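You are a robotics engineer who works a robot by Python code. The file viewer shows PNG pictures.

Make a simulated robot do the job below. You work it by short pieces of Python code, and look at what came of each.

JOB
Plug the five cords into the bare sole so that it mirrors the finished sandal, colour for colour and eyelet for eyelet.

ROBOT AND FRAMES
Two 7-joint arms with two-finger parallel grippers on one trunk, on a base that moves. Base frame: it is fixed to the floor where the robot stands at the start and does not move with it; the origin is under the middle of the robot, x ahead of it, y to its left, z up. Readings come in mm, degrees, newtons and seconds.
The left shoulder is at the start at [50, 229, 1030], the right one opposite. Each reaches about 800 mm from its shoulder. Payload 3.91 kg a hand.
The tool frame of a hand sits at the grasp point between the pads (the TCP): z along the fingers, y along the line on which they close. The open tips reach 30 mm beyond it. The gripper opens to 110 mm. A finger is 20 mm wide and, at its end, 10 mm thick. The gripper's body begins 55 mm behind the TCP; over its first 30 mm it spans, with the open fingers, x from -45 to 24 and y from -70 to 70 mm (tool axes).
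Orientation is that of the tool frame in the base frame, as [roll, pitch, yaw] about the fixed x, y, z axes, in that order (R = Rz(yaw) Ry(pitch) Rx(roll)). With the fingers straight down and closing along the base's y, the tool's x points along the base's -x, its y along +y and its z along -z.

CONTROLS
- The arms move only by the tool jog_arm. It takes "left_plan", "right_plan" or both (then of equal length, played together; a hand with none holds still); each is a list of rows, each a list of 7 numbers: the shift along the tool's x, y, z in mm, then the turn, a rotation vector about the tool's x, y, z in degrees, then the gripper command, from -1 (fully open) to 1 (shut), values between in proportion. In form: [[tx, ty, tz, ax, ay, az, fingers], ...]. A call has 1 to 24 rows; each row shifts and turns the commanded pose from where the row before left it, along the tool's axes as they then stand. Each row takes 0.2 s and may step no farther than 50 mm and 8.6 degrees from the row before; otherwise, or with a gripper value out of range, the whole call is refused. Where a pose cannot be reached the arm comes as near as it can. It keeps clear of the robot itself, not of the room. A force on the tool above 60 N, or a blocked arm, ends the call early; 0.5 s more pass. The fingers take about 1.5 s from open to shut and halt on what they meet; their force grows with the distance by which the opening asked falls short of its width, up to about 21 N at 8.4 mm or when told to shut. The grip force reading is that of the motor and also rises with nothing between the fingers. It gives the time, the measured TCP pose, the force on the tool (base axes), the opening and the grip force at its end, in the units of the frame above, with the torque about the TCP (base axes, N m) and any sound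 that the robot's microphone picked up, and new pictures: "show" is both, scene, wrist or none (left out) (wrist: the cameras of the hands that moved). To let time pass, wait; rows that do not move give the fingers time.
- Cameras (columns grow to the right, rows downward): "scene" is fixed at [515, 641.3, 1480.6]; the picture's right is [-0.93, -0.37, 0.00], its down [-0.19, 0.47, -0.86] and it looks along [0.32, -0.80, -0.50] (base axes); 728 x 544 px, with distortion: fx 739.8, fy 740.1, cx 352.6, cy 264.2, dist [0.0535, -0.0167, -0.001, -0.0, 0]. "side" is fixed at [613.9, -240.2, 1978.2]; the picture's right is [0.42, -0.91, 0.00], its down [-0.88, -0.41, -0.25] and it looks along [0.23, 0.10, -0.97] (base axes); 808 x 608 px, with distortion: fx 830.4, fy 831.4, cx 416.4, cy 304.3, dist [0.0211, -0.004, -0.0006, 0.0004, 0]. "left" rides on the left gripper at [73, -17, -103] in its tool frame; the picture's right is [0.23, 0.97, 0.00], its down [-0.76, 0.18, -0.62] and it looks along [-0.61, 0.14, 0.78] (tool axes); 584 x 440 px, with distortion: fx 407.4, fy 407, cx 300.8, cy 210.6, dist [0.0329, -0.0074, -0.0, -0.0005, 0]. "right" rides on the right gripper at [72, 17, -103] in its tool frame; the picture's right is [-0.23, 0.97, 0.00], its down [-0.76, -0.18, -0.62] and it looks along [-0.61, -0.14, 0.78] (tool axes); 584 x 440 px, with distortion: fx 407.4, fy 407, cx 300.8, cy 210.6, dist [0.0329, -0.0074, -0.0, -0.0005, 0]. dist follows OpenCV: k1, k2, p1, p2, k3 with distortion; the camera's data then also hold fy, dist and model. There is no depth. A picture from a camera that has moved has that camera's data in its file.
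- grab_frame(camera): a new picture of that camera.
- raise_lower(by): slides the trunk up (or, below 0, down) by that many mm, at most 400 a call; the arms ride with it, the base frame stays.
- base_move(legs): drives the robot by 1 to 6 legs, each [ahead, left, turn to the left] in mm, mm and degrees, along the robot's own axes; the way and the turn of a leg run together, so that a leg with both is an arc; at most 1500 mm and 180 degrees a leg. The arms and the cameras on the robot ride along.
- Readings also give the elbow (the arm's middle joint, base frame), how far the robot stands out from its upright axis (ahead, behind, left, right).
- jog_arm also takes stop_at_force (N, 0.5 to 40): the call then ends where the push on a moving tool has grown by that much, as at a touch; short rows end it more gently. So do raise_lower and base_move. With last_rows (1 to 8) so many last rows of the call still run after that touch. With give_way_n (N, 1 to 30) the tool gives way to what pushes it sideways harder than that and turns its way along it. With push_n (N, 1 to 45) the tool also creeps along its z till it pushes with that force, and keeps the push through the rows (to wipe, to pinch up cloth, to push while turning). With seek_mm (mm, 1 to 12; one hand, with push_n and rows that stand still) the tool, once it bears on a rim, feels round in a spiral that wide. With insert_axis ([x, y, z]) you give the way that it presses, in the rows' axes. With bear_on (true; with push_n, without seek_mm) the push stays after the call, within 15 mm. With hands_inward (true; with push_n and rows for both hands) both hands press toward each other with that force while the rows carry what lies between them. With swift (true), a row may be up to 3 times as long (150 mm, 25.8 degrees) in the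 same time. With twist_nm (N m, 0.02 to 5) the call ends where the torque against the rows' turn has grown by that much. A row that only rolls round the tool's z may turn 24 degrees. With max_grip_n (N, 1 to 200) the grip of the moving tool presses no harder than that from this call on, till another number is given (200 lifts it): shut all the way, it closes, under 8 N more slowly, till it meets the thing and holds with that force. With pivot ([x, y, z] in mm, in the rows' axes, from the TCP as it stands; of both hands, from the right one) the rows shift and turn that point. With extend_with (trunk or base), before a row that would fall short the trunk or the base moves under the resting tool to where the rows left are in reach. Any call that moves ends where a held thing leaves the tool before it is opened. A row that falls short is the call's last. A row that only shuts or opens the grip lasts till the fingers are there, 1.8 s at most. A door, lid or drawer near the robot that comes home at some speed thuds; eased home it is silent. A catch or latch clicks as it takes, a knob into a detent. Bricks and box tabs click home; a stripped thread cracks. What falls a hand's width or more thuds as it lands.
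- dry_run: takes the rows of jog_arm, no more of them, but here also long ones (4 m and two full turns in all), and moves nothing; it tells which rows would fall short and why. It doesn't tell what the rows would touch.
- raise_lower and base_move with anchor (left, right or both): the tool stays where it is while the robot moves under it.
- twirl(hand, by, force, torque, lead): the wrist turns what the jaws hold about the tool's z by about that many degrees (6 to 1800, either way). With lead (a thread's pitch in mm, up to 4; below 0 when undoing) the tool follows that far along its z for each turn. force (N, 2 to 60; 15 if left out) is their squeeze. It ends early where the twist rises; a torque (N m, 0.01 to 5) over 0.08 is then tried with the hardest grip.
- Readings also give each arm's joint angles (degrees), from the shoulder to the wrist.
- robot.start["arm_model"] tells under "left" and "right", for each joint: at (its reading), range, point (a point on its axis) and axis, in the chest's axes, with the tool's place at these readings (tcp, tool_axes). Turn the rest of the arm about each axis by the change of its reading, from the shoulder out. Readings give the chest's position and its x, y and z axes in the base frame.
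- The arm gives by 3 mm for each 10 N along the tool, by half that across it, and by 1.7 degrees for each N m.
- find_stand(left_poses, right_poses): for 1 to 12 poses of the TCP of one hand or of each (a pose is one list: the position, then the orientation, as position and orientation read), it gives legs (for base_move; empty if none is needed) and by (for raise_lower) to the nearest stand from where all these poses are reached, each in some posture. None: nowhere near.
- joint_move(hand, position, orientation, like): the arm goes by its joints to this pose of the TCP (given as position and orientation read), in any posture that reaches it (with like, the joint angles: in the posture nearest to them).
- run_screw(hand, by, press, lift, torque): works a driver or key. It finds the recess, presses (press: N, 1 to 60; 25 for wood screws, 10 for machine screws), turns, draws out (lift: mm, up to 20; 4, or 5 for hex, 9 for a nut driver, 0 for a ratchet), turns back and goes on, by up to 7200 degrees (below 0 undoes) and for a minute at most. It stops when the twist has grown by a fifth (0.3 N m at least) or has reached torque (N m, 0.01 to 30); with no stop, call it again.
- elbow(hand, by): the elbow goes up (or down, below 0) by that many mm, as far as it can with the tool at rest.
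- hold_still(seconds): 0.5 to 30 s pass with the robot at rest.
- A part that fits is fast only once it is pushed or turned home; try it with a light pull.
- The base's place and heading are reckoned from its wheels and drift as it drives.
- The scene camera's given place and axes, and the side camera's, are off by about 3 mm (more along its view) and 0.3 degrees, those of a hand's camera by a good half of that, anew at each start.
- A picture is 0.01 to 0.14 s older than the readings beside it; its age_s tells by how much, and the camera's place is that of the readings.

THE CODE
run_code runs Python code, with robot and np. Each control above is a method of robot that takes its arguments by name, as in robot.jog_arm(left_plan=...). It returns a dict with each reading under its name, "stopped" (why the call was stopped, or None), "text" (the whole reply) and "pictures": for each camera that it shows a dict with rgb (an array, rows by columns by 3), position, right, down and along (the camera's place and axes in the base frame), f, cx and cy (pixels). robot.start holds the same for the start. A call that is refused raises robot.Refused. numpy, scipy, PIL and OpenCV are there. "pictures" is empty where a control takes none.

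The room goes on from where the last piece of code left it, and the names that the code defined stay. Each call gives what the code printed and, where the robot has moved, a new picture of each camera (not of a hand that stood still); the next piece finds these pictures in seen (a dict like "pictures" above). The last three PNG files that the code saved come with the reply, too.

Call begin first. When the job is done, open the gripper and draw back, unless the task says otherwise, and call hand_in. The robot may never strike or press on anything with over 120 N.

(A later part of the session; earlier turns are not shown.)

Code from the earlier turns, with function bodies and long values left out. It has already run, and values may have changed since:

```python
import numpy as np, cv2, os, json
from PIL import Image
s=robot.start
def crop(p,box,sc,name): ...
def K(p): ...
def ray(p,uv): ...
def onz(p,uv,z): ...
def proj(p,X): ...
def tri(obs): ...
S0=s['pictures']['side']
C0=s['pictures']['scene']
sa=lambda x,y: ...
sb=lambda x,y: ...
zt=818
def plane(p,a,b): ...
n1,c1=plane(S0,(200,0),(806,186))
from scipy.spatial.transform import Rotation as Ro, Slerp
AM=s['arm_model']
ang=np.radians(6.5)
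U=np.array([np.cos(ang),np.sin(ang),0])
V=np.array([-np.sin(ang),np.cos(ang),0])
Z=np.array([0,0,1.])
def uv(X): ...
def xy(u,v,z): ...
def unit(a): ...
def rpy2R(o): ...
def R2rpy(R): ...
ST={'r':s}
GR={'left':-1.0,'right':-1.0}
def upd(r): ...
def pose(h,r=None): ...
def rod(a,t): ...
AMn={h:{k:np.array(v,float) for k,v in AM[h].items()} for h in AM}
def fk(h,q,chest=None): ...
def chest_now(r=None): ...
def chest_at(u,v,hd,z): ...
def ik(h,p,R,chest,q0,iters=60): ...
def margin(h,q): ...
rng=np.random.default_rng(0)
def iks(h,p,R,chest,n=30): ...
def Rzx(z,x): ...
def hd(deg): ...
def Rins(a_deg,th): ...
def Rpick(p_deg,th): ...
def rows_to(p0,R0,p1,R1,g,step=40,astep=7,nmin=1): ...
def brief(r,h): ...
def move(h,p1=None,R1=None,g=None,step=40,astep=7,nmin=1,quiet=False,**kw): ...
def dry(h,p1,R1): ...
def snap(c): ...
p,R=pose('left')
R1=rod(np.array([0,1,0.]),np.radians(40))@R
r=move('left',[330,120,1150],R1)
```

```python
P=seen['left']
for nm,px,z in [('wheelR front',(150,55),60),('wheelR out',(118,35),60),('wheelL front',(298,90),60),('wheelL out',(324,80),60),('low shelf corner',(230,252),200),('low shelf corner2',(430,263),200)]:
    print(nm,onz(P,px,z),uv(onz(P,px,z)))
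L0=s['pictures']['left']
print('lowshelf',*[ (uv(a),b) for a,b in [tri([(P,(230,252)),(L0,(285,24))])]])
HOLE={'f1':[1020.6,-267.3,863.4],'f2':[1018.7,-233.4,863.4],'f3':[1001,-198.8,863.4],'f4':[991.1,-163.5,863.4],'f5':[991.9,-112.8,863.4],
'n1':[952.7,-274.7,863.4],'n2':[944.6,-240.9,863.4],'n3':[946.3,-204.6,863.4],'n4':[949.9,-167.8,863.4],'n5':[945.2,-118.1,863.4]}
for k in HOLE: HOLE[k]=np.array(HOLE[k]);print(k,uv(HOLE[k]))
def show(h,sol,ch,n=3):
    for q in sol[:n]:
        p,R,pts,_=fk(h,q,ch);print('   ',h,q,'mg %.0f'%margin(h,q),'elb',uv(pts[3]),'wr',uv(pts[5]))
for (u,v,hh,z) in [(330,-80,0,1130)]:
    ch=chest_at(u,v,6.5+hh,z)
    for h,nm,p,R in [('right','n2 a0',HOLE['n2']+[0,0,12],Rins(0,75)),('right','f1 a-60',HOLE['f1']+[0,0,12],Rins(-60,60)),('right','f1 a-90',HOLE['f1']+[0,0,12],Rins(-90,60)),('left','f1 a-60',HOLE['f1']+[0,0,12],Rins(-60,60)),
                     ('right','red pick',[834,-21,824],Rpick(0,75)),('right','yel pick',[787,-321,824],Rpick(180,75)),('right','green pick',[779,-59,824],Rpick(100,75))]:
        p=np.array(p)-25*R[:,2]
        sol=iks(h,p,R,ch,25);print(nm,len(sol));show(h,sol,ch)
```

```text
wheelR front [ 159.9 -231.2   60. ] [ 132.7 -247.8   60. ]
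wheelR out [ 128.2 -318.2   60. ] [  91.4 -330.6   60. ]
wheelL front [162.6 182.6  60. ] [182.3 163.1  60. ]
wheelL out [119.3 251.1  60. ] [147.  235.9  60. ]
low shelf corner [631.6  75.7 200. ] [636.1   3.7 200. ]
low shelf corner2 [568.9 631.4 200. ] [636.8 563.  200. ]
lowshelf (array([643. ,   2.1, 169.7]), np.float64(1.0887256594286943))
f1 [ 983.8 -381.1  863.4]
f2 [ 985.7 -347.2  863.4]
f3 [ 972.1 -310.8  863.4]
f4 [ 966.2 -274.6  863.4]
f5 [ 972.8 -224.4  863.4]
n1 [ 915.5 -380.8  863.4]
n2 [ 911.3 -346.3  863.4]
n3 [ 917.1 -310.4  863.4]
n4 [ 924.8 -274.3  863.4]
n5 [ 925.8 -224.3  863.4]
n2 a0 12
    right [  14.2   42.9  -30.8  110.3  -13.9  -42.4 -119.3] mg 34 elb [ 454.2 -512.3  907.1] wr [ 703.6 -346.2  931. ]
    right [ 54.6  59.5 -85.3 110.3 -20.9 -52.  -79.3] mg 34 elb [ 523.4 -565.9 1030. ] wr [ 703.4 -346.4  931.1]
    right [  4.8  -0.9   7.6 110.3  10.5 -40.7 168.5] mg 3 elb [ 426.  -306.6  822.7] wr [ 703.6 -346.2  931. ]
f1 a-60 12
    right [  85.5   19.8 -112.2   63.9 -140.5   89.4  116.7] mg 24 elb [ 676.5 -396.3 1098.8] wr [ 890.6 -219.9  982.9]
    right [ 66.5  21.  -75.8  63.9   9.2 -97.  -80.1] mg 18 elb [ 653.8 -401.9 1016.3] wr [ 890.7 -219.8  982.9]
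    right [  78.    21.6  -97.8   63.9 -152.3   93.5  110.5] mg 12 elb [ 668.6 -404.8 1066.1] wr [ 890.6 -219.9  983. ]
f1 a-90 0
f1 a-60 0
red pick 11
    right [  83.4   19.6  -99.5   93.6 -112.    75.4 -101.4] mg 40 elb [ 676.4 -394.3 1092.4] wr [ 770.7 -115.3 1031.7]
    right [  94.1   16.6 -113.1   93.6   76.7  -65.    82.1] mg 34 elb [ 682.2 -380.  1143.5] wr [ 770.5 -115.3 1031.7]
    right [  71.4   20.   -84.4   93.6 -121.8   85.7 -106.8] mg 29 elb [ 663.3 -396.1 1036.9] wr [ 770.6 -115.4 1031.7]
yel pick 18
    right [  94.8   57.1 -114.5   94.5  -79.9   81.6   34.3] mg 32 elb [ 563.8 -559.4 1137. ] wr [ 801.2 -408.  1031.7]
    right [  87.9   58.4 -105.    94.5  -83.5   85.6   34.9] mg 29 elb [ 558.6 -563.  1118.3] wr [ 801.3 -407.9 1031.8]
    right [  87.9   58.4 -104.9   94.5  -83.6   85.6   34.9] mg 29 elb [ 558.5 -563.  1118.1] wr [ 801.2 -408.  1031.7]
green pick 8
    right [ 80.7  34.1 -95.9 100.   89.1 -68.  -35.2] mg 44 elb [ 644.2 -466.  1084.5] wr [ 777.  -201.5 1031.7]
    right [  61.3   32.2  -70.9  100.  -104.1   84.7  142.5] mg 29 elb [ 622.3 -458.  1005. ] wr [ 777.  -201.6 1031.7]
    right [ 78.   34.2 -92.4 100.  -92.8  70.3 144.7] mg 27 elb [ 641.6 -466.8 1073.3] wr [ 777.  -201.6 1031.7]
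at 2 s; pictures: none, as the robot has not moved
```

```python
r=upd(robot.base_move(legs=[[0,140,0],[0,0,6.4]]));print(r['text'])
ch=chest_now()
c=ch[0]
for h,p,R in [('right',c+xy(350,-150,60),Rpick(0,90)),('left',c+xy(330,230,60),Rpick(-30,90))]:
    sol=iks(h,p,R,ch,60);print(h,len(sol),p,R2rpy(R));show(h,sol,ch,8)
```

```text
clock: 4.0
left_position: [345.8, 284.8, 1142.6]
left_orientation: [-179.9, -30.2, -173.8]
left_force: [0.1, -0.3, -0.2]
left_torque: [-0.03, 0.0, 0.0]
left_width: 110.2
left_finger_force: 0.1
left_joint angles: [143.5, 18.3, -121.3, 76.4, 163.7, -115.2, 52.2]
left_elbow: [203.7, 474.5, 1265.3]
right_position: [312.1, -24.0, 1172.5]
right_orientation: [180.0, 0.1, -173.8]
right_force: [-0.5, 0.9, 1.0]
right_torque: [-0.01, -0.01, -0.02]
right_width: 110.0
right_finger_force: 0.1
right_joint angles: [-7.3, 141.4, 51.6, 102.9, -29.7, 102.8, -130.9]
right_elbow: [140.5, -254.0, 1278.4]
trunk travel left (down, up): [-251.0, 252.0]
robot x, y, heading: [2.7, 143.3, 6.4]
stands out: [511.0, 295.0, 384.0, 484.0]
chest position: [1.8, 141.4, 1031.1]
chest axes: [[0.9941, 0.1087, 0.0], [-0.1087, 0.9941, 0.0001], [0.0, -0.0001, 1.0]]
right 21 [ 366.5   32.  1091.1] [-180.     0.  -173.5]
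    right [ 142.4   38.9 -105.8  106.   133.2  -97.5   64. ] mg 18 elb [ 225.2 -269.1 1228.5] wr [ 367.8   -9.7 1281.1]
    right [ 132.4   40.2  -93.4  106.   128.4 -103.5   69.3] mg 11 elb [ 251.2 -274.3 1198.8] wr [ 367.8   -9.7 1281.1]
    right [ -47.2  139.9   86.2  106.   -51.5  103.3 -110.9] mg 7 elb [ 250.2 -274.3 1200. ] wr [ 367.7   -9.8 1281.1]
    right [ -37.6  141.1   74.2  106.   -46.8   97.5 -116. ] mg 6 elb [ 225.1 -269.2 1228.5] wr [ 367.7   -9.8 1281.1]
    right [ 121.9   39.7  -80.2  106.   123.8 -110.3   74.4] mg 5 elb [ 277.5 -272.6 1166.7] wr [ 367.8   -9.7 1281.1]
    right [-33.1 142.4  68.4 106.  135.7 -94.7  61.2] mg 5 elb [ 212.4 -264.2 1242.3] wr [ 367.8   -9.7 1281.1]
    right [ 121.6   39.7  -79.8  106.   -56.3  110.5 -105.4] mg 5 elb [ 278.2 -272.5 1165.8] wr [ 367.8   -9.8 1281.1]
    right [ 120.5   39.5  -78.5  106.   123.2 -111.2   75.1] mg 4 elb [ 280.8 -271.9 1162.4] wr [ 367.8   -9.7 1281.1]
left 27 [ 303.6  407.3 1091.1] [-180.     0.   156.5]
    left [ -25.7  128.2   62.1  112.   133.4 -100.6   24.9] mg 14 elb [ 167.6  601.1 1212.6] wr [ 347.8  370.3 1281.1]
    left [ -26.2  128.1   62.8  112.   133.2 -100.8   25.1] mg 14 elb [ 168.8  601.6 1211.2] wr [ 347.8  370.3 1281.1]
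    left [-13.2 134.3  45.4 112.  139.3 -93.3  17.2] mg 13 elb [ 135.2  580.5 1248.8] wr [ 347.8  370.3 1281.1]
    left [ 149.5   53.1 -111.7  112.   -48.2  103.  -152.8] mg 12 elb [ 178.3  605.4 1200.5] wr [ 347.6  370.3 1281.1]
    left [-12.1 135.1  43.9 112.  140.  -92.5  16.3] mg 12 elb [ 131.9  577.7 1252.5] wr [ 347.8  370.3 1281.1]
    left [ 146.9   53.7 -108.5  112.   -49.1  104.3 -151.7] mg 11 elb [ 183.8  607.1 1194.3] wr [ 347.6  370.3 1281.1]
    left [ 160.7   49.2 -126.2  112.   -43.9   97.1 -158.6] mg 9 elb [ 152.   592.8 1229.9] wr [ 347.6  370.2 1281.1]
    left [ 142.9   54.3 -103.6  112.   129.8 -106.2   30. ] mg 9 elb [ 192.1  609.  1185.2] wr [ 347.7  370.2 1281.1]
at 4 s; pictures: scene, right, left, side
```

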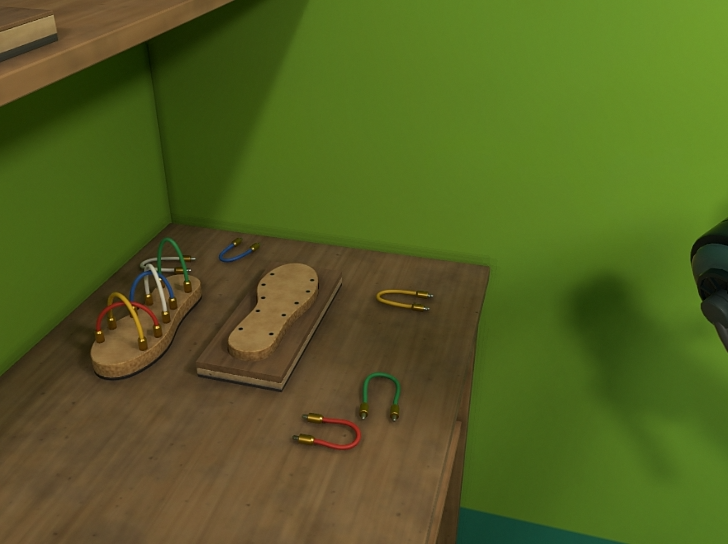

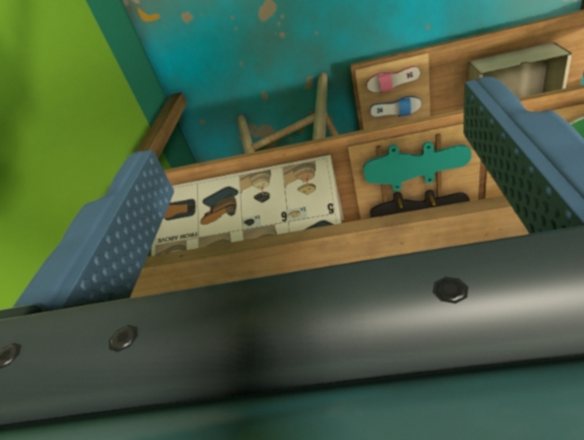

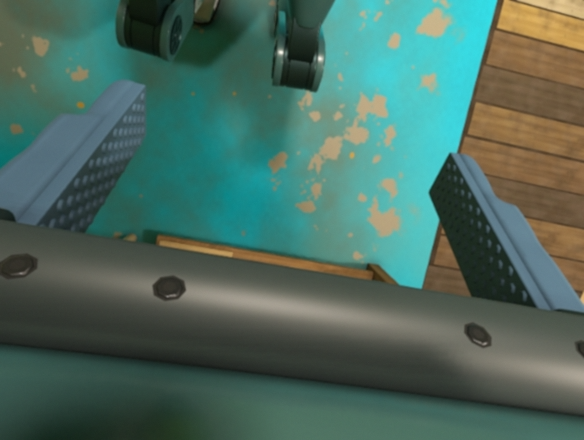

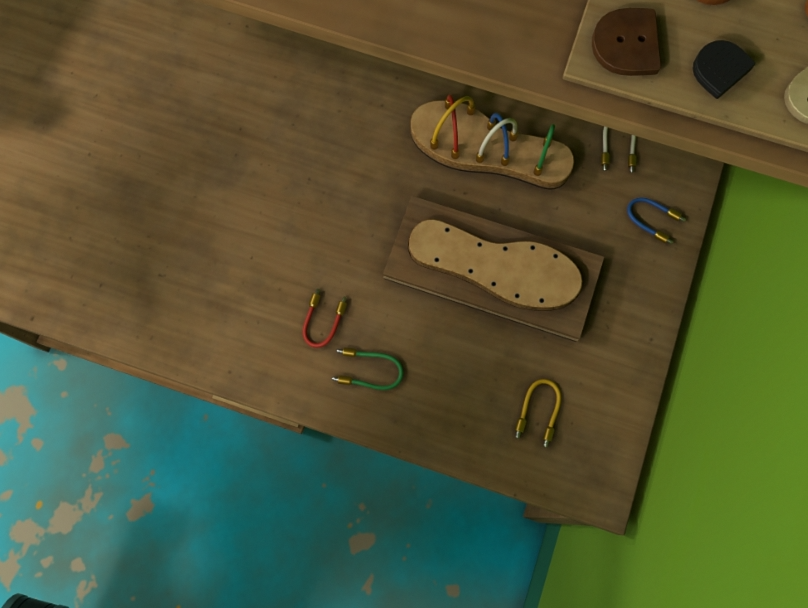

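```python
r=upd(robot.raise_lower(by=110));print(r['stopped'],r['chest position'])
ch=chest_now();c=ch[0]
def jm(h,p,R,like=None):
    kw={} if like is None else {'like':[float(x) for x in like]}
    r=upd(robot.joint_move(hand=h,position=[float(x) for x in p],orientation=[float(x) for x in R2rpy(R)],**kw));brief(r,h);return r
p=c+xy(340,300,-90);R=Rpick(-30,90)
q,e=ik('left',p,R,ch,[110,50,-100,112,130,-90,30]);print(q,e)
r=jm('left',p,R,q)
p=c+xy(360,-200,-90);R=Rpick(0,90)
q,e=ik('right',p,R,ch,[110,45,-100,112,110,-80,70]);print(q,e)
r=jm('right',p,R,q);print(r['text'])
```

```text
None [1.6, 141.1, 1139.5]
[ 121.    74.2 -103.2  125.7  106.5  -98.7   22.1] 0.002353248825896855
left uvz [ 357.4  439.1 1050.3] rpy [179.9, 0.0, 156.5] F [0.2, -0.5, -0.2] w 110.2 gf 0.0 q [118.6, 74.3, -100.6, 125.8, 106.1, -99.3, 22.3] elb [ 160.8  659.7 1187.2] stop None
[ 117.3   53.9 -100.9  122.6  109.4  -91.1   67.1] 0.030362533383466093
right uvz [ 377.6  -60.8 1050.4] rpy [180.0, 0.1, -173.4] F [0.0, 0.4, -0.3] w 110.0 gf 0.1 q [114.5, 54.3, -97.8, 122.7, 108.4, -92.6, 67.7] elb [ 245.1 -330.3 1222.7] stop None
clock: 13.6
left_position: [305.0, 476.9, 1050.2]
left_orientation: [180.0, -0.1, 156.5]
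left_force: [0.7, 0.6, 0.4]
left_torque: [0.0, -0.03, -0.02]
left_width: 110.2
left_finger_force: 0.2
left_joint angles: [116.3, 74.5, -98.2, 125.8, 105.8, -99.8, 22.5]
left_elbow: [89.5, 674.1, 1182.4]
right_position: [382.1, -17.7, 1050.4]
right_orientation: [180.0, 0.1, -173.4]
right_force: [0.0, 0.4, -0.3]
right_torque: [-0.02, 0.02, -0.02]
right_width: 110.0
right_finger_force: 0.1
right_joint angles: [114.5, 54.3, -97.8, 122.7, 108.4, -92.6, 67.7]
right_elbow: [280.9, -300.4, 1222.7]
trunk travel left (down, up): [-361.0, 142.0]
robot x, y, heading: [2.7, 143.5, 6.4]
stands out: [406.0, 295.0, 586.0, 530.0]
chest position: [2.0, 141.1, 1141.9]
chest axes: [[0.9941, 0.1087, 0.0], [-0.1087, 0.9941, -0.0002], [0.0, 0.0001, 1.0]]
at 14 s; pictures: scene, right, left, side
```

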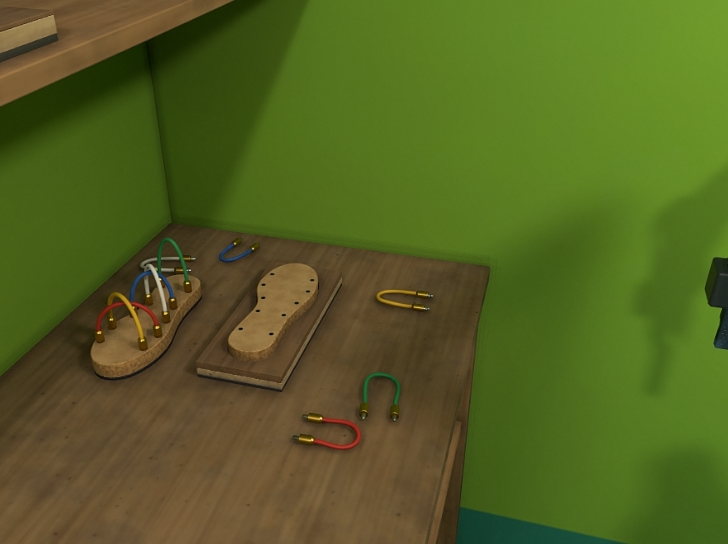

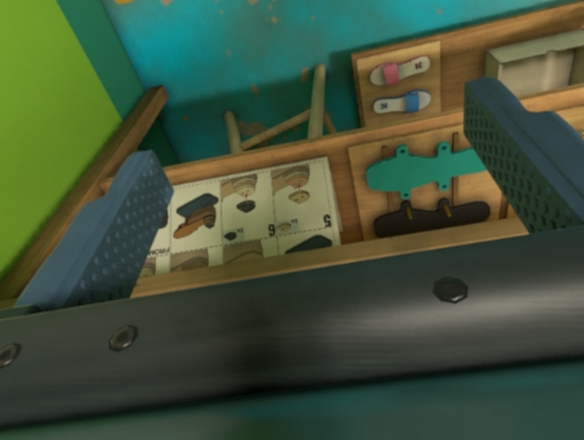

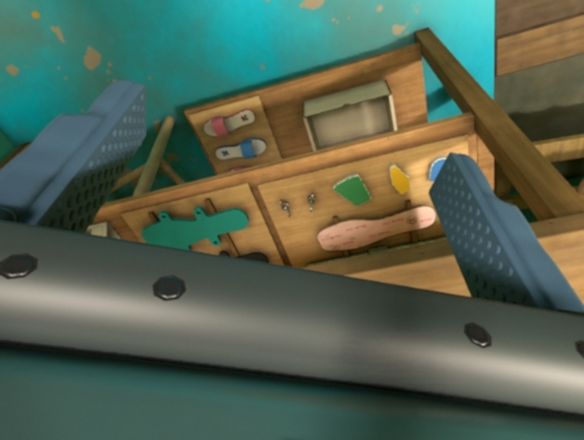

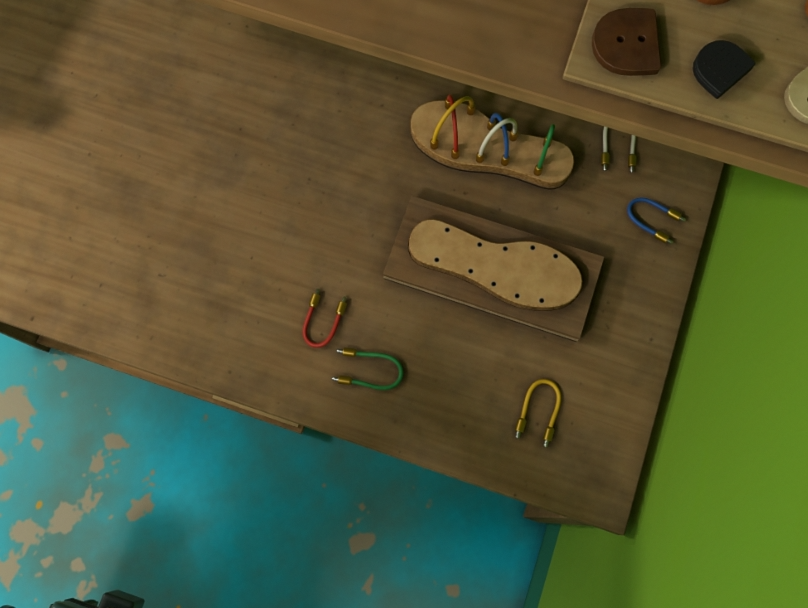

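```python
r=upd(robot.base_move(legs=[[250,-110,0],[130,0,0]]));print(r['text'])
```

```text
clock: 20.2
left_position: [670.9, 409.3, 1049.3]
left_orientation: [-180.0, -0.1, 156.5]
left_force: [-0.7, -0.4, -0.1]
left_torque: [0.02, -0.04, 0.0]
left_width: 110.2
left_finger_force: 0.2
left_joint angles: [116.3, 74.5, -98.2, 125.8, 105.8, -99.8, 22.5]
left_elbow: [453.5, 608.1, 1183.9]
right_position: [746.5, -85.6, 1049.3]
right_orientation: [180.0, 0.1, -173.5]
right_force: [0.0, -0.6, 0.0]
right_torque: [0.01, -0.01, -0.04]
right_width: 110.0
right_finger_force: 0.0
right_joint angles: [114.4, 54.2, -97.8, 122.8, 108.4, -92.5, 67.8]
right_elbow: [645.7, -368.8, 1221.5]
trunk travel left (down, up): [-361.0, 142.0]
robot x, y, heading: [371.5, 73.2, 6.2]
stands out: [406.0, 295.0, 586.0, 530.0]
chest position: [366.1, 72.6, 1140.8]
chest axes: [[0.9944, 0.1058, 0.0], [-0.1058, 0.9944, 0.0], [0.0, 0.0, 1.0]]
stops so far: 1
stopped in leg 2: the robot was blocked (the scanner: something stands in the base's way); the commanded pose is now the measured one
at 20 s; pictures: scene, right, left, side
```

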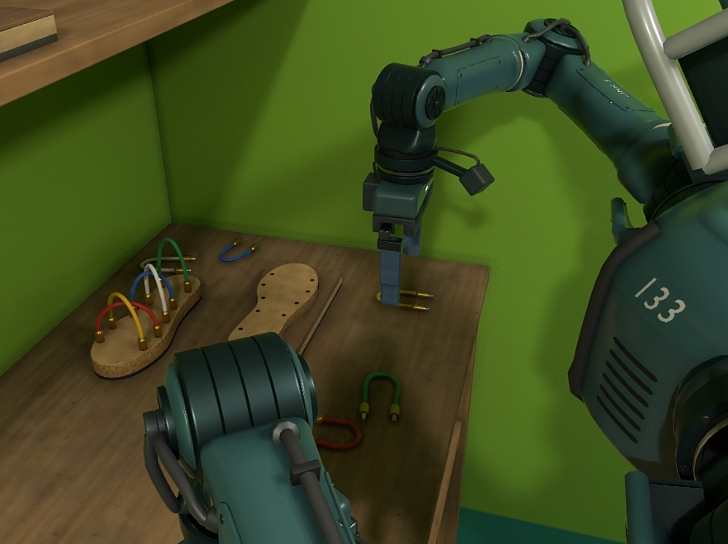

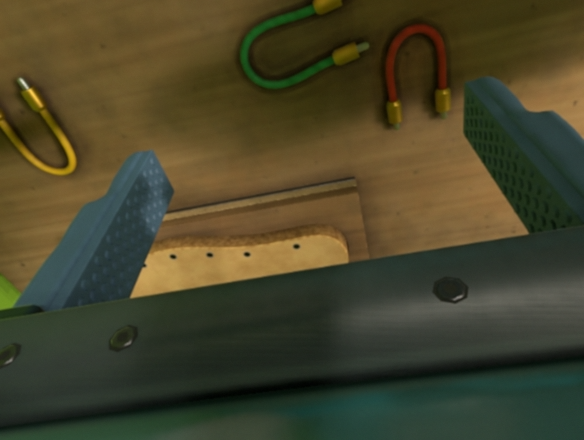

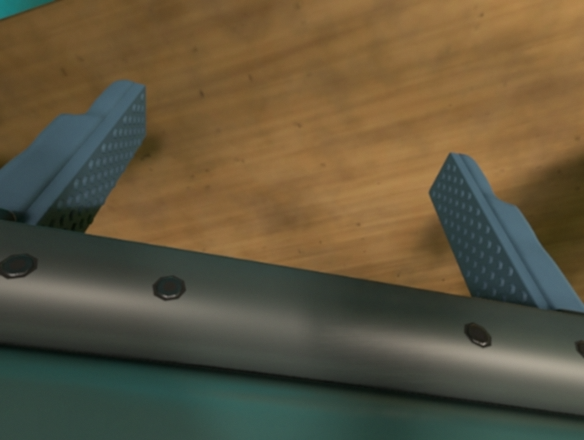

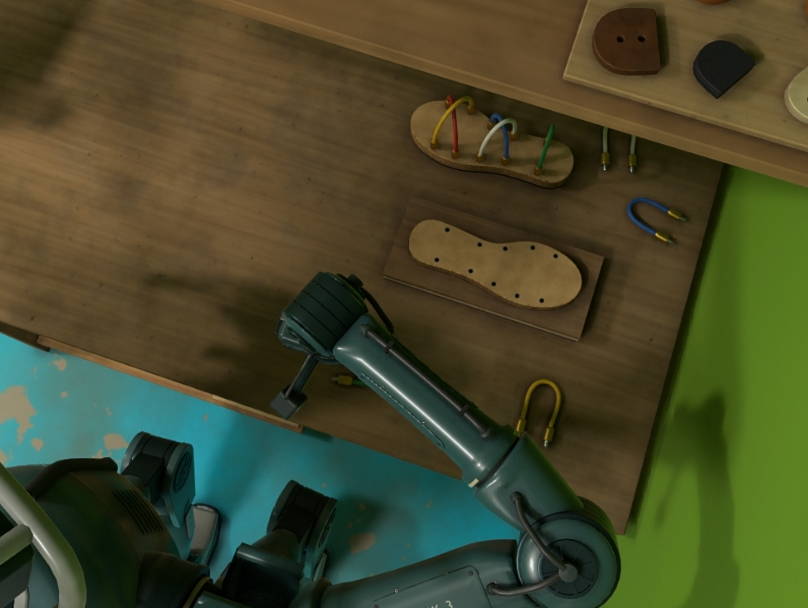

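```python
CAM={'left':np.array([73,-17,-103.]),'right':np.array([72,17,-103.])}
def camR(h):
    p=s['pictures'][h];_,R=pose(h,s);return R.T@np.stack([p['right'],p['down'],p['along']],1)
CR={h:camR(h) for h in CAM}
def look(h,T,dist,R,px=(300,140)):
    d=unit(CR[h]@np.array([(px[0]-300.8)/407.4,(px[1]-210.6)/407,1]))
    return np.array(T,float)-R@(CAM[h]+dist*d)
WALLV=-583;BACKU=1273;ZT=818
def spheres(h,q,ch,w=110):
    p,R,pts,_=fk(h,q,ch);S=[]
    for t in np.linspace(0,1,5): S.append(('upper',pts[1]+t*(pts[3]-pts[1]),62))
    S.append(('elbow',pts[3],78))
    for t in np.linspace(0,1,6): S.append(('fore',pts[3]+t*(pts[5]-pts[3]),48))
    S.append(('wrist',pts[5],58));S.append(('flange',p-120*R[:,2],45))
    for x in (-45,24):
        for y in (-70,70):
            for z in (-55,-110): S.append(('body',p+R@np.array([x,y,z]),0))
    S.append(('cam',p+R@(CAM[h]+np.array([10,0,-12])),26))
    return S
def clear(h,q,ch):
    best={}
    for nm,c,r_ in spheres(h,q,ch):
        u,v,z=uv(c)
        ds={'wall':v-WALLV-r_,'back':BACKU-u-r_,
            'table':np.hypot(max(0,640-u),max(0,z-ZT))-r_,
            'shelf':np.hypot(max(0,945-u),max(0,1305-z))-r_,
            'sole':np.linalg.norm([max(0,880-u,u-1015),max(0,-450-v,v+160),max(0,z-864)])-r_,
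            'sandal':np.linalg.norm([max(0,1080-u,u-1185),max(0,-385-v,v+110),max(0,z-925)])-r_}
        for k,d in ds.items():
            if k not in best or d<best[k][0]: best[k]=(round(float(d)),nm)
    return best
def minclear(h,q,ch):
    b=clear(h,q,ch);k=min(b,key=lambda k:b[k][0]);return b[k][0],k,b[k][1]
def qnow(h): return np.array(ST['r'][h+'_joint angles'],float)
def best_ik(h,p,R,ch=None,qref=None,n=40,top=3,quiet=False):
    ch=ch or chest_now();qref=qnow(h) if qref is None else qref
    sol=iks(h,p,R,ch,n);q,e=ik(h,p,R,ch,qref)
    if e<1: sol.append(q)
    sc=lambda q: -min(margin(h,q),25)*2-min(minclear(h,q,ch)[0],40)*2+0.25*np.abs(q-qref).max()+0.05*np.abs(q-qref).sum()
    sol=sorted(sol,key=sc)
    if not quiet:
        print('  n sol',len(sol))
        for q in sol[:top]: print('    ',q,'mg %.0f'%margin(h,q),minclear(h,q,ch),'elb',uv(fk(h,q,ch)[2][3]))
    return sol[0] if sol else None
SC=np.mean(list(HOLE.values()),0)
for nm,R,d in [('pick0',Rpick(0,90),230),('ins0 30',Rins(0,30),230),('ins0 60',Rins(0,60),230),('ins-60 45',Rins(-60,45),230),('ins40 45',Rins(40,45),230),('ins-90 45',Rins(-90,45),230)]:
    p=look('right',SC,d,R);print(nm,uv(p));best_ik('right',p,R)
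```

```text
pick0 [ 912.2 -299.3  962.3]
  n sol 28
     [  99.8   48.3 -103.6   77.    97.8  -85.4   27.2] mg 30 (86, 'wall', 'elbow') elb [ 637.2 -418.7 1173.7]
     [ 105.1   47.1 -112.4   77.   102.6  -81.6   26.5] mg 33 (90, 'wall', 'elbow') elb [ 637.5 -414.9 1191.8]
     [  64.5   40.7  -43.7   77.    63.  -111.9   22.7] mg 3 (98, 'shelf', 'wrist') elb [ 645.6 -391.8 1048.7]
ins0 30 [ 928.6 -315.6  966.7]
  n sol 26
     [ 108.    61.4 -115.4   98.3 -102.5   55.5   41.6] mg 32 (41, 'wall', 'elbow') elb [ 577.1 -463.5 1183.4]
     [  67.5   61.   -62.    98.3 -116.2   74.2   34.4] mg 41 (43, 'wall', 'elbow') elb [ 575.1 -462.4 1085.8]
     [  77.8   62.9  -75.8   98.3 -112.5   69.4   36.7] mg 46 (38, 'wall', 'elbow') elb [ 574.5 -466.9 1111.9]
ins0 60 [ 879.5 -315.6  943.4]
  n sol 27
     [-43.4 129.7   5.2 121.5  -8.4 -40.1 -44.1] mg 17 (68, 'wall', 'elbow') elb [ 570.  -437.3 1271.9]
     [ 18.2  -8.6  29.7 121.5  14.  -81.2 149.7] mg 14 (34, 'table', 'elbow') elb [ 533.3 -163.1  853.6]
     [   4.8   47.1   -2.9  121.5   26.3  -58.9 -151.7] mg 20 (80, 'wall', 'elbow') elb [ 456.3 -425.2  931.2]
ins-60 45 [ 917.9 -272.5  958.3]
  n sol 18
     [ 107.2   35.9 -122.7   96.7   61.9  -89.   -57.1] mg 24 (101, 'sole', 'body') elb [ 671.7 -368.5 1207.5]
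     [ 105.1   36.9 -119.6   96.7   60.2  -90.8  -58.1] mg 24 (101, 'sole', 'body') elb [ 671.1 -372.7 1198.3]
     [  89.2   41.1  -97.5   96.7   47.7 -101.7  -66.1] mg 13 (101, 'sole', 'body') elb [ 665.6 -389.2 1134.5]
ins40 45 [ 918.3 -342.6  958.3]
  n sol 28
     [ 38.3  63.5 -28.4  90.   90.9 -62.5 149. ] mg 23 (32, 'wall', 'elbow') elb [ 523.2 -472.5 1036.2]
     [  97.2   73.1 -107.8   90.   118.9  -39.9  141.3] mg 31 (14, 'wall', 'elbow') elb [ 526.4 -490.6 1148.3]
     [  33.5   24.4   18.1   90.    51.  -100.9  135.9] mg 14 (34, 'table', 'elbow') elb [ 589.7 -333.9  918.2]
ins-90 45 [ 939.3 -262.4  958.3]
  n sol 14
     [  99.7   22.2 -117.5   68.7   74.6 -102.6  -47.2] mg 12 (81, 'sandal', 'body') elb [ 710.6 -301.7 1181.2]
     [  93.2   24.6 -105.2   68.8   64.4 -108.8  -49.6] mg 6 (82, 'sandal', 'body') elb [ 709.2 -312.5 1151.5]
     [  91.3   25.  -101.9   68.8   61.6 -110.4  -50.5] mg 5 (81, 'sandal', 'body') elb [ 708.7 -314.1 1143.3]
at 20 s; pictures: none, as the robot has not moved
```

```python
def sim(h,way,q=None,ch=None,p0=None,R0=None):
    ch=ch or chest_now();q=qnow(h) if q is None else q
    if p0 is None: p0,R0=pose(h)
    worst=(999,);emax=0;mg=999
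    for p1,R1 in way:
        rv=Ro.from_matrix(R0.T@R1).as_rotvec();n=int(max(1,np.ceil(np.linalg.norm(p1-p0)/30),np.ceil(np.degrees(np.linalg.norm(rv))/6)))
        for i in range(1,n+1):
            q,e=ik(h,p0+(p1-p0)*i/n,R0@Ro.from_rotvec(rv*i/n).as_matrix(),ch,q)
            emax=max(emax,e);mg=min(mg,margin(h,q));c=minclear(h,q,ch)
            if c[0]<worst[0]: worst=c
        p0,R0=p1,R1
    return q,emax,mg,worst
def go(h,p1=None,R1=None,g=None,minc=8,**kw):
    p0,R0=pose(h);p1=p0 if p1 is None else np.array(p1,float);R1=R0 if R1 is None else R1
    q,e,mg,w=sim(h,[(p1,R1)])
    d=robot.dry_run(**{h+'_plan':rows_to(p0,R0,p1,R1,GR[h],step=100,astep=15)})['text']
    if w[0]<minc or 'every row is in reach' not in d:
        raise RuntimeError(f'not going: e {e:.1f} mg {mg:.0f} {w} q {q} | {d}')
    r=move(h,p1,R1,g,**kw)
    if r['stopped']: raise RuntimeError('stopped '+str(r['stopped']))
    return r
VIEWS=[]
def view(h,name=None):
    P=snap(h);P['tcp'],P['R']=pose(h);P['hand']=h;P['name']=name;VIEWS.append(P);return P
def settle(): return upd(robot.hold_still(seconds=0.5))
def mosaic(ims,name,sc=1,cols=2):
    ims=[(i['rgb'] if isinstance(i,dict) else np.array(i)) for i in ims]
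    H=max(i.shape[0] for i in ims);W=max(i.shape[1] for i in ims);rows=(len(ims)+cols-1)//cols
    M=np.zeros((H*rows,W*cols,3),np.uint8)
    for k,i in enumerate(ims): M[k//cols*H:k//cols*H+i.shape[0],k%cols*W:k%cols*W+i.shape[1]]=i
    im=Image.fromarray(M);im.resize((int(im.width*sc),int(im.height*sc)),Image.BICUBIC).save(name)
for nm,R,d in [('pick0',Rpick(0,90),240),('y45',Rins(-135,10),240),('ins-90',Rins(-90,35),240),('ins-45',Rins(-45,35),240),('ins0',Rins(0,35),240)]:
    go('right',look('right',SC,d,R),R);settle();view('right',nm)
mosaic(VIEWS,'a.png',1.3)
```

```text
right uvz [ 908.1 -301.6  969.2] rpy [-180.0, -0.2, -173.7] F [-0.7, -0.1, 0.4] w 110.0 gf 0.0 q [100.6, 49.2, -103.1, 78.4, 97.9, -86.6, 27.8] elb [ 635.  -421.6 1172.9] stop None
right uvz [ 925.2 -313.5  977.1] rpy [179.8, -10.1, -128.1] F [0.3, 0.1, 0.0] w 110.0 gf 0.1 q [99.3, 40.6, -102.8, 64.5, 95.6, -96.4, -23.0] elb [ 665.6 -389.5 1176. ] stop None
right uvz [ 937.6 -275.5  974.9] rpy [179.9, -35.4, -83.6] F [-0.3, -0.1, 1.0] w 110.0 gf 0.1 q [103.3, 28.2, -115.4, 71.3, 80.2, -98.9, -50.8] elb [ 696.6 -330.9 1196.6] stop None
right uvz [ 921.2 -294.1  975.1] rpy [-179.7, -34.8, -38.3] F [-0.4, -0.1, -0.3] w 110.0 gf 0.1 q [109.8, 47.9, -118.2, 100.1, 65.4, -78.5, -79.8] elb [ 626.4 -417.6 1203.9] stop None
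right uvz [ 917.6 -315.8  973.5] rpy [179.7, -35.1, 6.4] F [-0.1, -0.1, 0.0] w 110.0 gf 0.1 q [111.8, 65.1, -119.1, 104.6, 70.8, -52.5, -132.6] elb [ 562.1 -473.4 1185.8] stop None
at 32 s; pictures: scene, right, side, a.png
```

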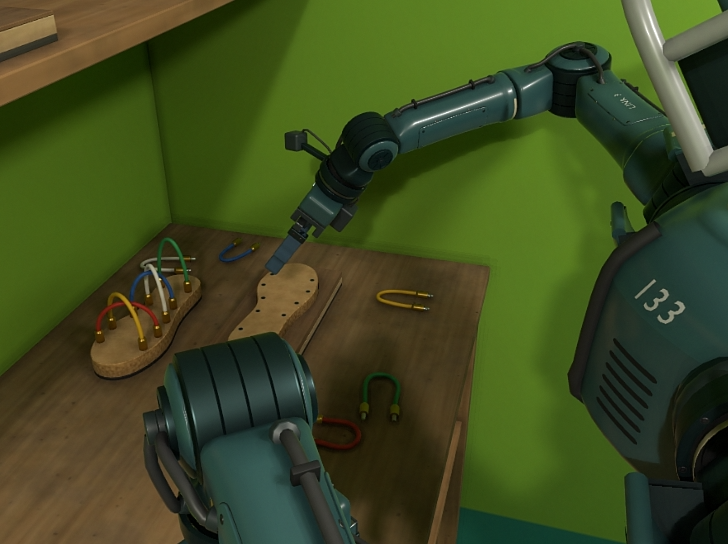

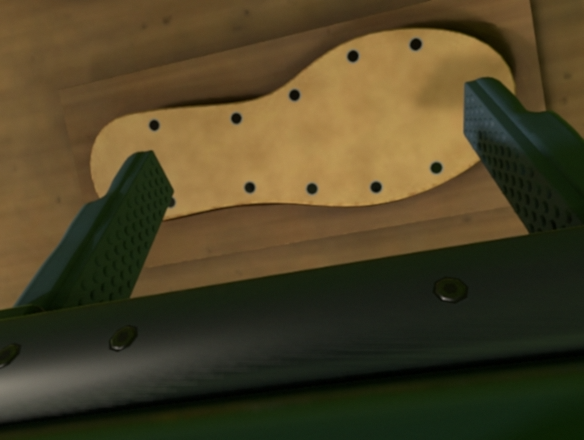

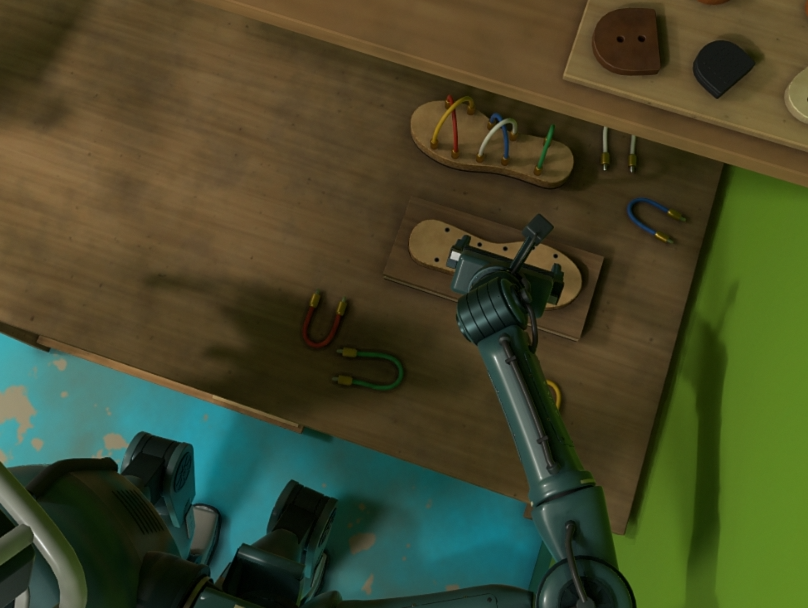

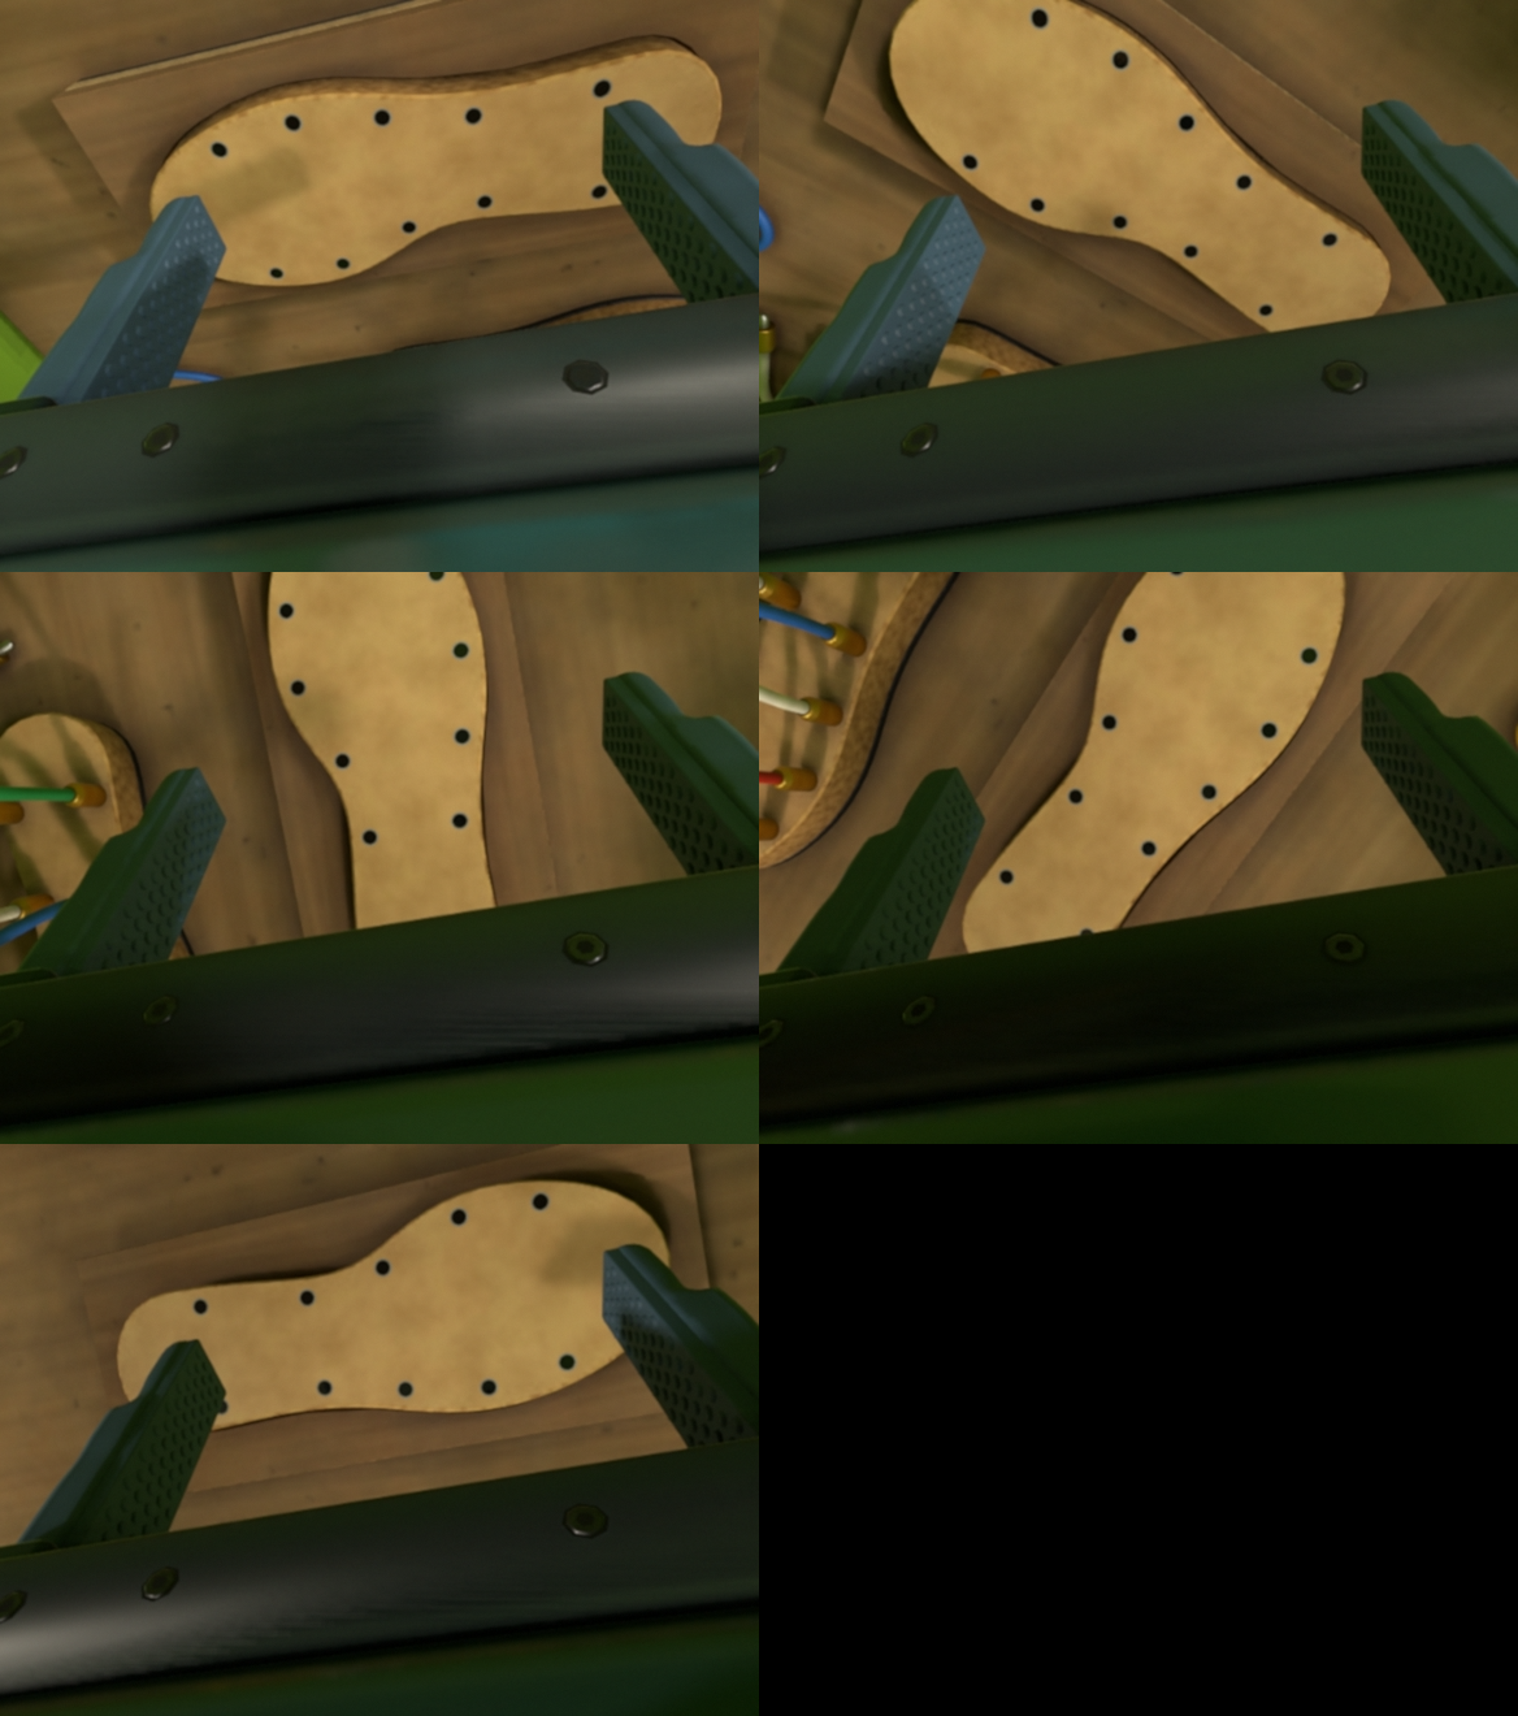

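```python
for nm,R,d in [('ins0 65',Rins(0,65),230),('ins-30 65',Rins(-30,65),230),('ins-60 55',Rins(-60,55),215),('ins-20 40',Rins(-20,40),200)]:
    go('right',look('right',SC,d,R),R);settle();view('right',nm)
def blob(P,px,rad=14):
    g=P['rgb'].astype(float)[:,:,0]
    x,y=int(round(px[0])),int(round(px[1]))
    if x<rad or y<rad or x>=g.shape[1]-rad or y>=g.shape[0]-rad: return None
    w=g[y-rad:y+rad+1,x-rad:x+rad+1];bg=np.percentile(w,70);lo=w.min()
    if lo>0.45*bg: return None
    m=(w<(bg+lo)/2).astype(np.uint8);n,lab,st,ce=cv2.connectedComponentsWithStats(m)
    c=[i for i in range(1,n) if st[i,0]>0 and st[i,1]>0 and st[i,0]+st[i,2]<2*rad+1 and st[i,1]+st[i,3]<2*rad+1 and st[i,4]>8]
    if not c: return None
    i=min(c,key=lambda i:np.hypot(*(ce[i]-rad)))
    mm=cv2.dilate((lab==i).astype(np.uint8),np.ones((3,3),np.uint8))
    W=np.clip((0.75*bg+0.25*lo-w)/(0.5*(bg-lo)),0,1)*mm
    yy,xx=np.mgrid[:2*rad+1,:2*rad+1]
    return np.array([x-rad+(W*xx).sum()/W.sum(),y-rad+(W*yy).sum()/W.sum()]),W.sum()
OBS=[]
for i,P in enumerate(VIEWS):
    o=[]
    for k,X in HOLE.items():
        pr=proj(P,X);b=blob(P,pr,16)
        if b is not None: OBS.append((i,k,b[0]));o.append((k,(b[0]-pr).round(1).tolist(),round(b[1])))
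    print(P['name'],o)
mosaic(VIEWS[5:],'a.png',1.3)
```

```text
Traceback (most recent call last):
  File "code12", line 3, in <module>
    go('right',look('right',SC,d,R),R);settle();view('right',nm)
    ~~^^^^^^^^^^^^^^^^^^^^^^^^^^^^^^^^
  File "code11", line 19, in go
    raise RuntimeError(f'not going: e {e:.1f} mg {mg:.0f} {w} q {q} | {d}')
RuntimeError: not going: e 0.1 mg 21 (4, 'wall', 'elbow') q [  93.4   79.2 -119.2  123.    -0.6  -42.1  -84.5] | every row is in reach
at 32 s; pictures: scene, side
```

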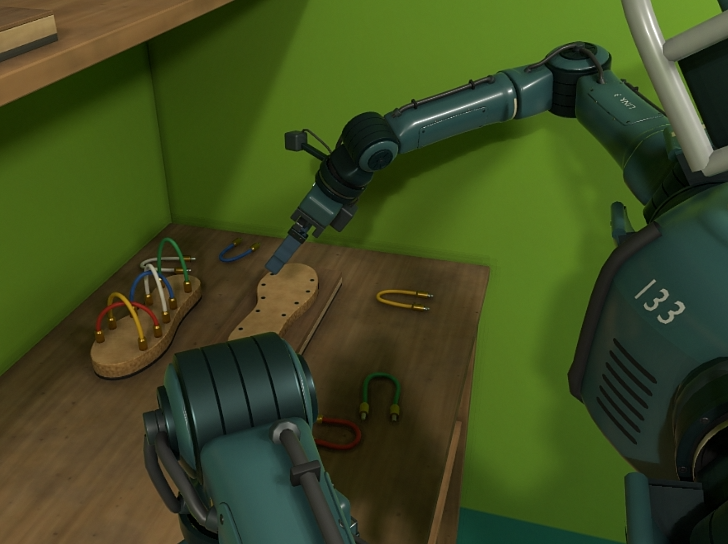

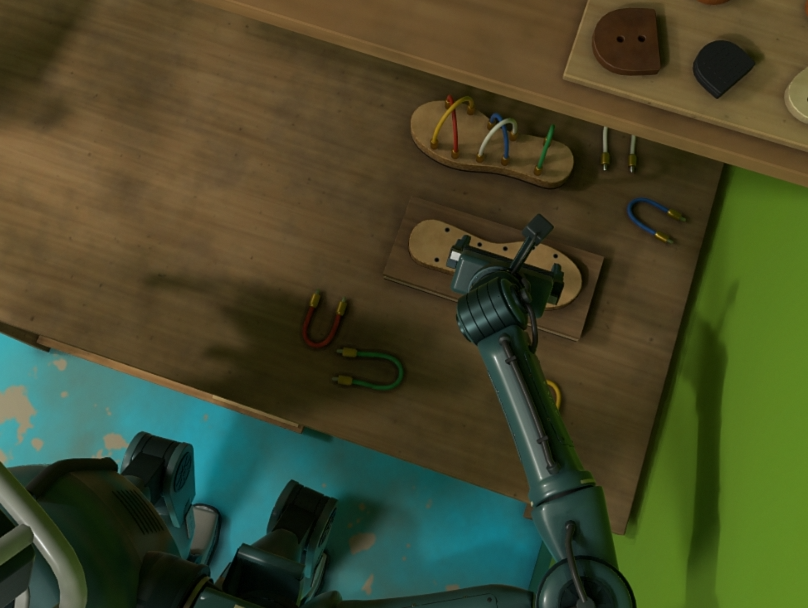

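```python
def blob(P,px,rad=14):
    g=P['rgb'].astype(float)[:,:,0]
    x,y=int(round(px[0])),int(round(px[1]))
    if x<rad or y<rad or x>=g.shape[1]-rad or y>=g.shape[0]-rad: return None
    w=g[y-rad:y+rad+1,x-rad:x+rad+1];bg=np.percentile(w,70);lo=w.min()
    if lo>0.45*bg or bg<80: return None
    m=(w<(bg+lo)/2).astype(np.uint8);n,lab,st,ce=cv2.connectedComponentsWithStats(m)
    c=[i for i in range(1,n) if st[i,0]>0 and st[i,1]>0 and st[i,0]+st[i,2]<2*rad+1 and st[i,1]+st[i,3]<2*rad+1 and st[i,4]>8]
    if not c: return None
    i=min(c,key=lambda i:np.hypot(*(ce[i]-rad)))
    mm=cv2.dilate((lab==i).astype(np.uint8),np.ones((3,3),np.uint8))
    W=np.clip((0.75*bg+0.25*lo-w)/(0.5*(bg-lo)),0,1)*mm
    yy,xx=np.mgrid[:2*rad+1,:2*rad+1]
    return np.array([x-rad+(W*xx).sum()/W.sum(),y-rad+(W*yy).sum()/W.sum()]),W.sum()
r=upd(robot.base_move(legs=[[-10,30,0]]));print(r['stopped'],r['robot x, y, heading'],uv(r['chest position']))
for P in VIEWS: P['st']=0
for nm,R,d in [('ins0 60',Rins(0,60),230),('ins-30 65',Rins(-30,65),230),('ins-60 55',Rins(-60,55),215),('ins-20 40',Rins(-20,40),200),('ins20 25',Rins(15,25),215)]:
    go('right',look('right',SC,d,R),R);settle();view('right',nm)['st']=1
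OBS=[]
for i,P in enumerate(VIEWS):
    o=[]
    for k,X in HOLE.items():
        pr=proj(P,X);b=blob(P,pr,18)
        if b is not None: OBS.append((i,k,b[0]));o.append((k,(b[0]-pr).round(1).tolist(),round(b[1])))
    print(P['name'],o)
mosaic(VIEWS[5:],'a.png',1.3)
```

```text
None [357.5, 103.4, 6.1] [ 363.    61.  1139.3]
right uvz [ 878.4 -314.7  941.2] rpy [-179.7, -60.0, 6.1] F [0.0, 0.1, -0.3] w 110.0 gf 0.0 q [97.0, 80.3, -118.2, 117.4, 15.7, -35.9, -98.2] elb [ 482.2 -470.8 1141.5] stop None
right uvz [ 879.  -277.   938.7] rpy [179.7, -65.0, -23.2] F [-0.8, -0.3, -0.9] w 110.0 gf 0.1 q [91.3, 59.5, -115.4, 119.9, 12.1, -83.0, -69.9] elb [ 583.5 -430.  1132.2] stop None
right uvz [ 913.6 -263.9  934.7] rpy [-180.0, -55.0, -53.5] F [-0.2, -0.4, 0.2] w 110.0 gf 0.0 q [87.6, 40.7, -103.5, 96.4, 37.6, -101.6, -62.6] elb [ 655.6 -360.7 1121.2] stop None
right uvz [ 917.8 -303.1  931.7] rpy [-179.8, -40.2, -13.3] F [0.0, -0.8, 0.0] w 110.0 gf 0.1 q [90.9, 63.2, -103.2, 104.1, 47.7, -61.8, -105.2] elb [ 566.5 -440.2 1142.1] stop None
right uvz [ 938.6 -316.   953.9] rpy [-179.9, -25.2, 21.6] F [0.3, 1.2, -0.1] w 110.0 gf 0.1 q [94.0, 61.0, -98.9, 83.9, 89.1, -60.0, -171.9] elb [ 579.2 -430.8 1151.8] stop None
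pick0 [('f1', [7.0, -0.1], 53), ('f2', [7.7, -0.2], 58), ('f3', [8.4, -0.3], 69), ('f4', [9.3, -0.0], 79), ('f5', [9.8, 0.2], 84), ('n1', [8.7, -0.8], 96), ('n2', [8.9, -0.7], 108), ('n3', [10.0, -0.2], 111), ('n4', [10.4, -0.0], 113)]
y45 [('f1', [7.3, 4.8], 91), ('f2', [7.2, 4.5], 81), ('f3', [6.3, 4.4], 81), ('f4', [5.7, 4.5], 74), ('f5', [4.9, 4.0], 61), ('n2', [7.1, 6.0], 125), ('n3', [6.4, 6.1], 106), ('n4', [5.6, 5.4], 92), ('n5', [5.5, 4.9], 80)]
ins-90 [('f1', [2.5, 5.6], 91), ('f2', [2.6, 5.7], 97), ('f3', [2.2, 5.1], 89), ('f4', [1.6, 5.0], 89), ('n2', [1.6, 5.6], 106), ('n3', [1.1, 5.7], 100), ('n4', [1.0, 5.3], 95)]
ins-45 [('f2', [-2.2, 1.5], 99), ('f3', [-2.1, 1.2], 94), ('f4', [-2.4, 1.0], 89), ('f5', [-2.3, 0.8], 81), ('n1', [-2.5, 1.0], 116), ('n2', [-2.1, 0.6], 105), ('n3', [-2.7, 0.7], 95), ('n4', [-2.7, 0.6], 89)]
ins0 [('f1', [-3.7, -0.7], 116), ('f2', [-4.2, -0.3], 106), ('f3', [-4.0, -0.5], 98), ('f4', [-4.1, -0.8], 93), ('f5', [-4.0, -0.9], 87), ('n1', [-4.0, -0.6], 108), ('n2', [-3.5, -0.7], 98), ('n3', [-4.0, -1.1], 96), ('n4', [-4.0, -1.2], 88)]
ins0 60 [('f1', [-3.3, -0.9], 84), ('f2', [-3.5, -0.6], 78), ('f3', [-3.2, -0.9], 77), ('f4', [-3.1, -1.4], 76), ('f5', [-2.8, -1.6], 68), ('n1', [-4.7, -0.7], 156), ('n3', [-3.7, -2.2], 104), ('n4', [-3.5, -2.2], 92)]
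ins-30 65 [('f1', [-3.6, 1.6], 58), ('f2', [-3.8, 1.9], 62), ('f3', [-3.6, 1.7], 70), ('f4', [-4.1, 1.4], 78), ('n1', [-4.4, 1.7], 95), ('n3', [-4.5, 0.8], 102), ('n4', [-4.6, 1.1], 102), ('n5', [-4.9, 1.7], 111)]
ins-60 55 [('f2', [-2.0, 3.0], 92), ('f3', [-2.2, 3.3], 98), ('f4', [-2.8, 3.8], 113), ('f5', [-3.5, 4.6], 127), ('n1', [-1.3, 2.8], 109), ('n2', [-1.2, 2.7], 117), ('n3', [-2.2, 3.3], 119), ('n4', [-2.7, 3.9], 133)]
ins-20 40 [('f2', [-5.2, 1.0], 144), ('f3', [-5.0, 1.1], 130), ('f4', [-5.7, 0.9], 128), ('n2', [-4.3, 0.8], 154), ('n3', [-5.4, 0.8], 142), ('n4', [-5.6, 0.8], 135), ('n5', [-6.3, 1.8], 125)]
ins20 25 [('f1', [-1.6, -3.7], 154), ('f2', [-2.5, -3.4], 149), ('f3', [-2.7, -3.3], 133), ('f4', [-2.9, -3.7], 129), ('f5', [-3.3, -3.8], 127), ('n1', [-1.9, -2.9], 118), ('n2', [-1.7, -2.9], 108), ('n3', [-2.4, -3.4], 107), ('n4', [-2.7, -3.5], 107)]
at 43 s; pictures: scene, right, left, side, a.png
```

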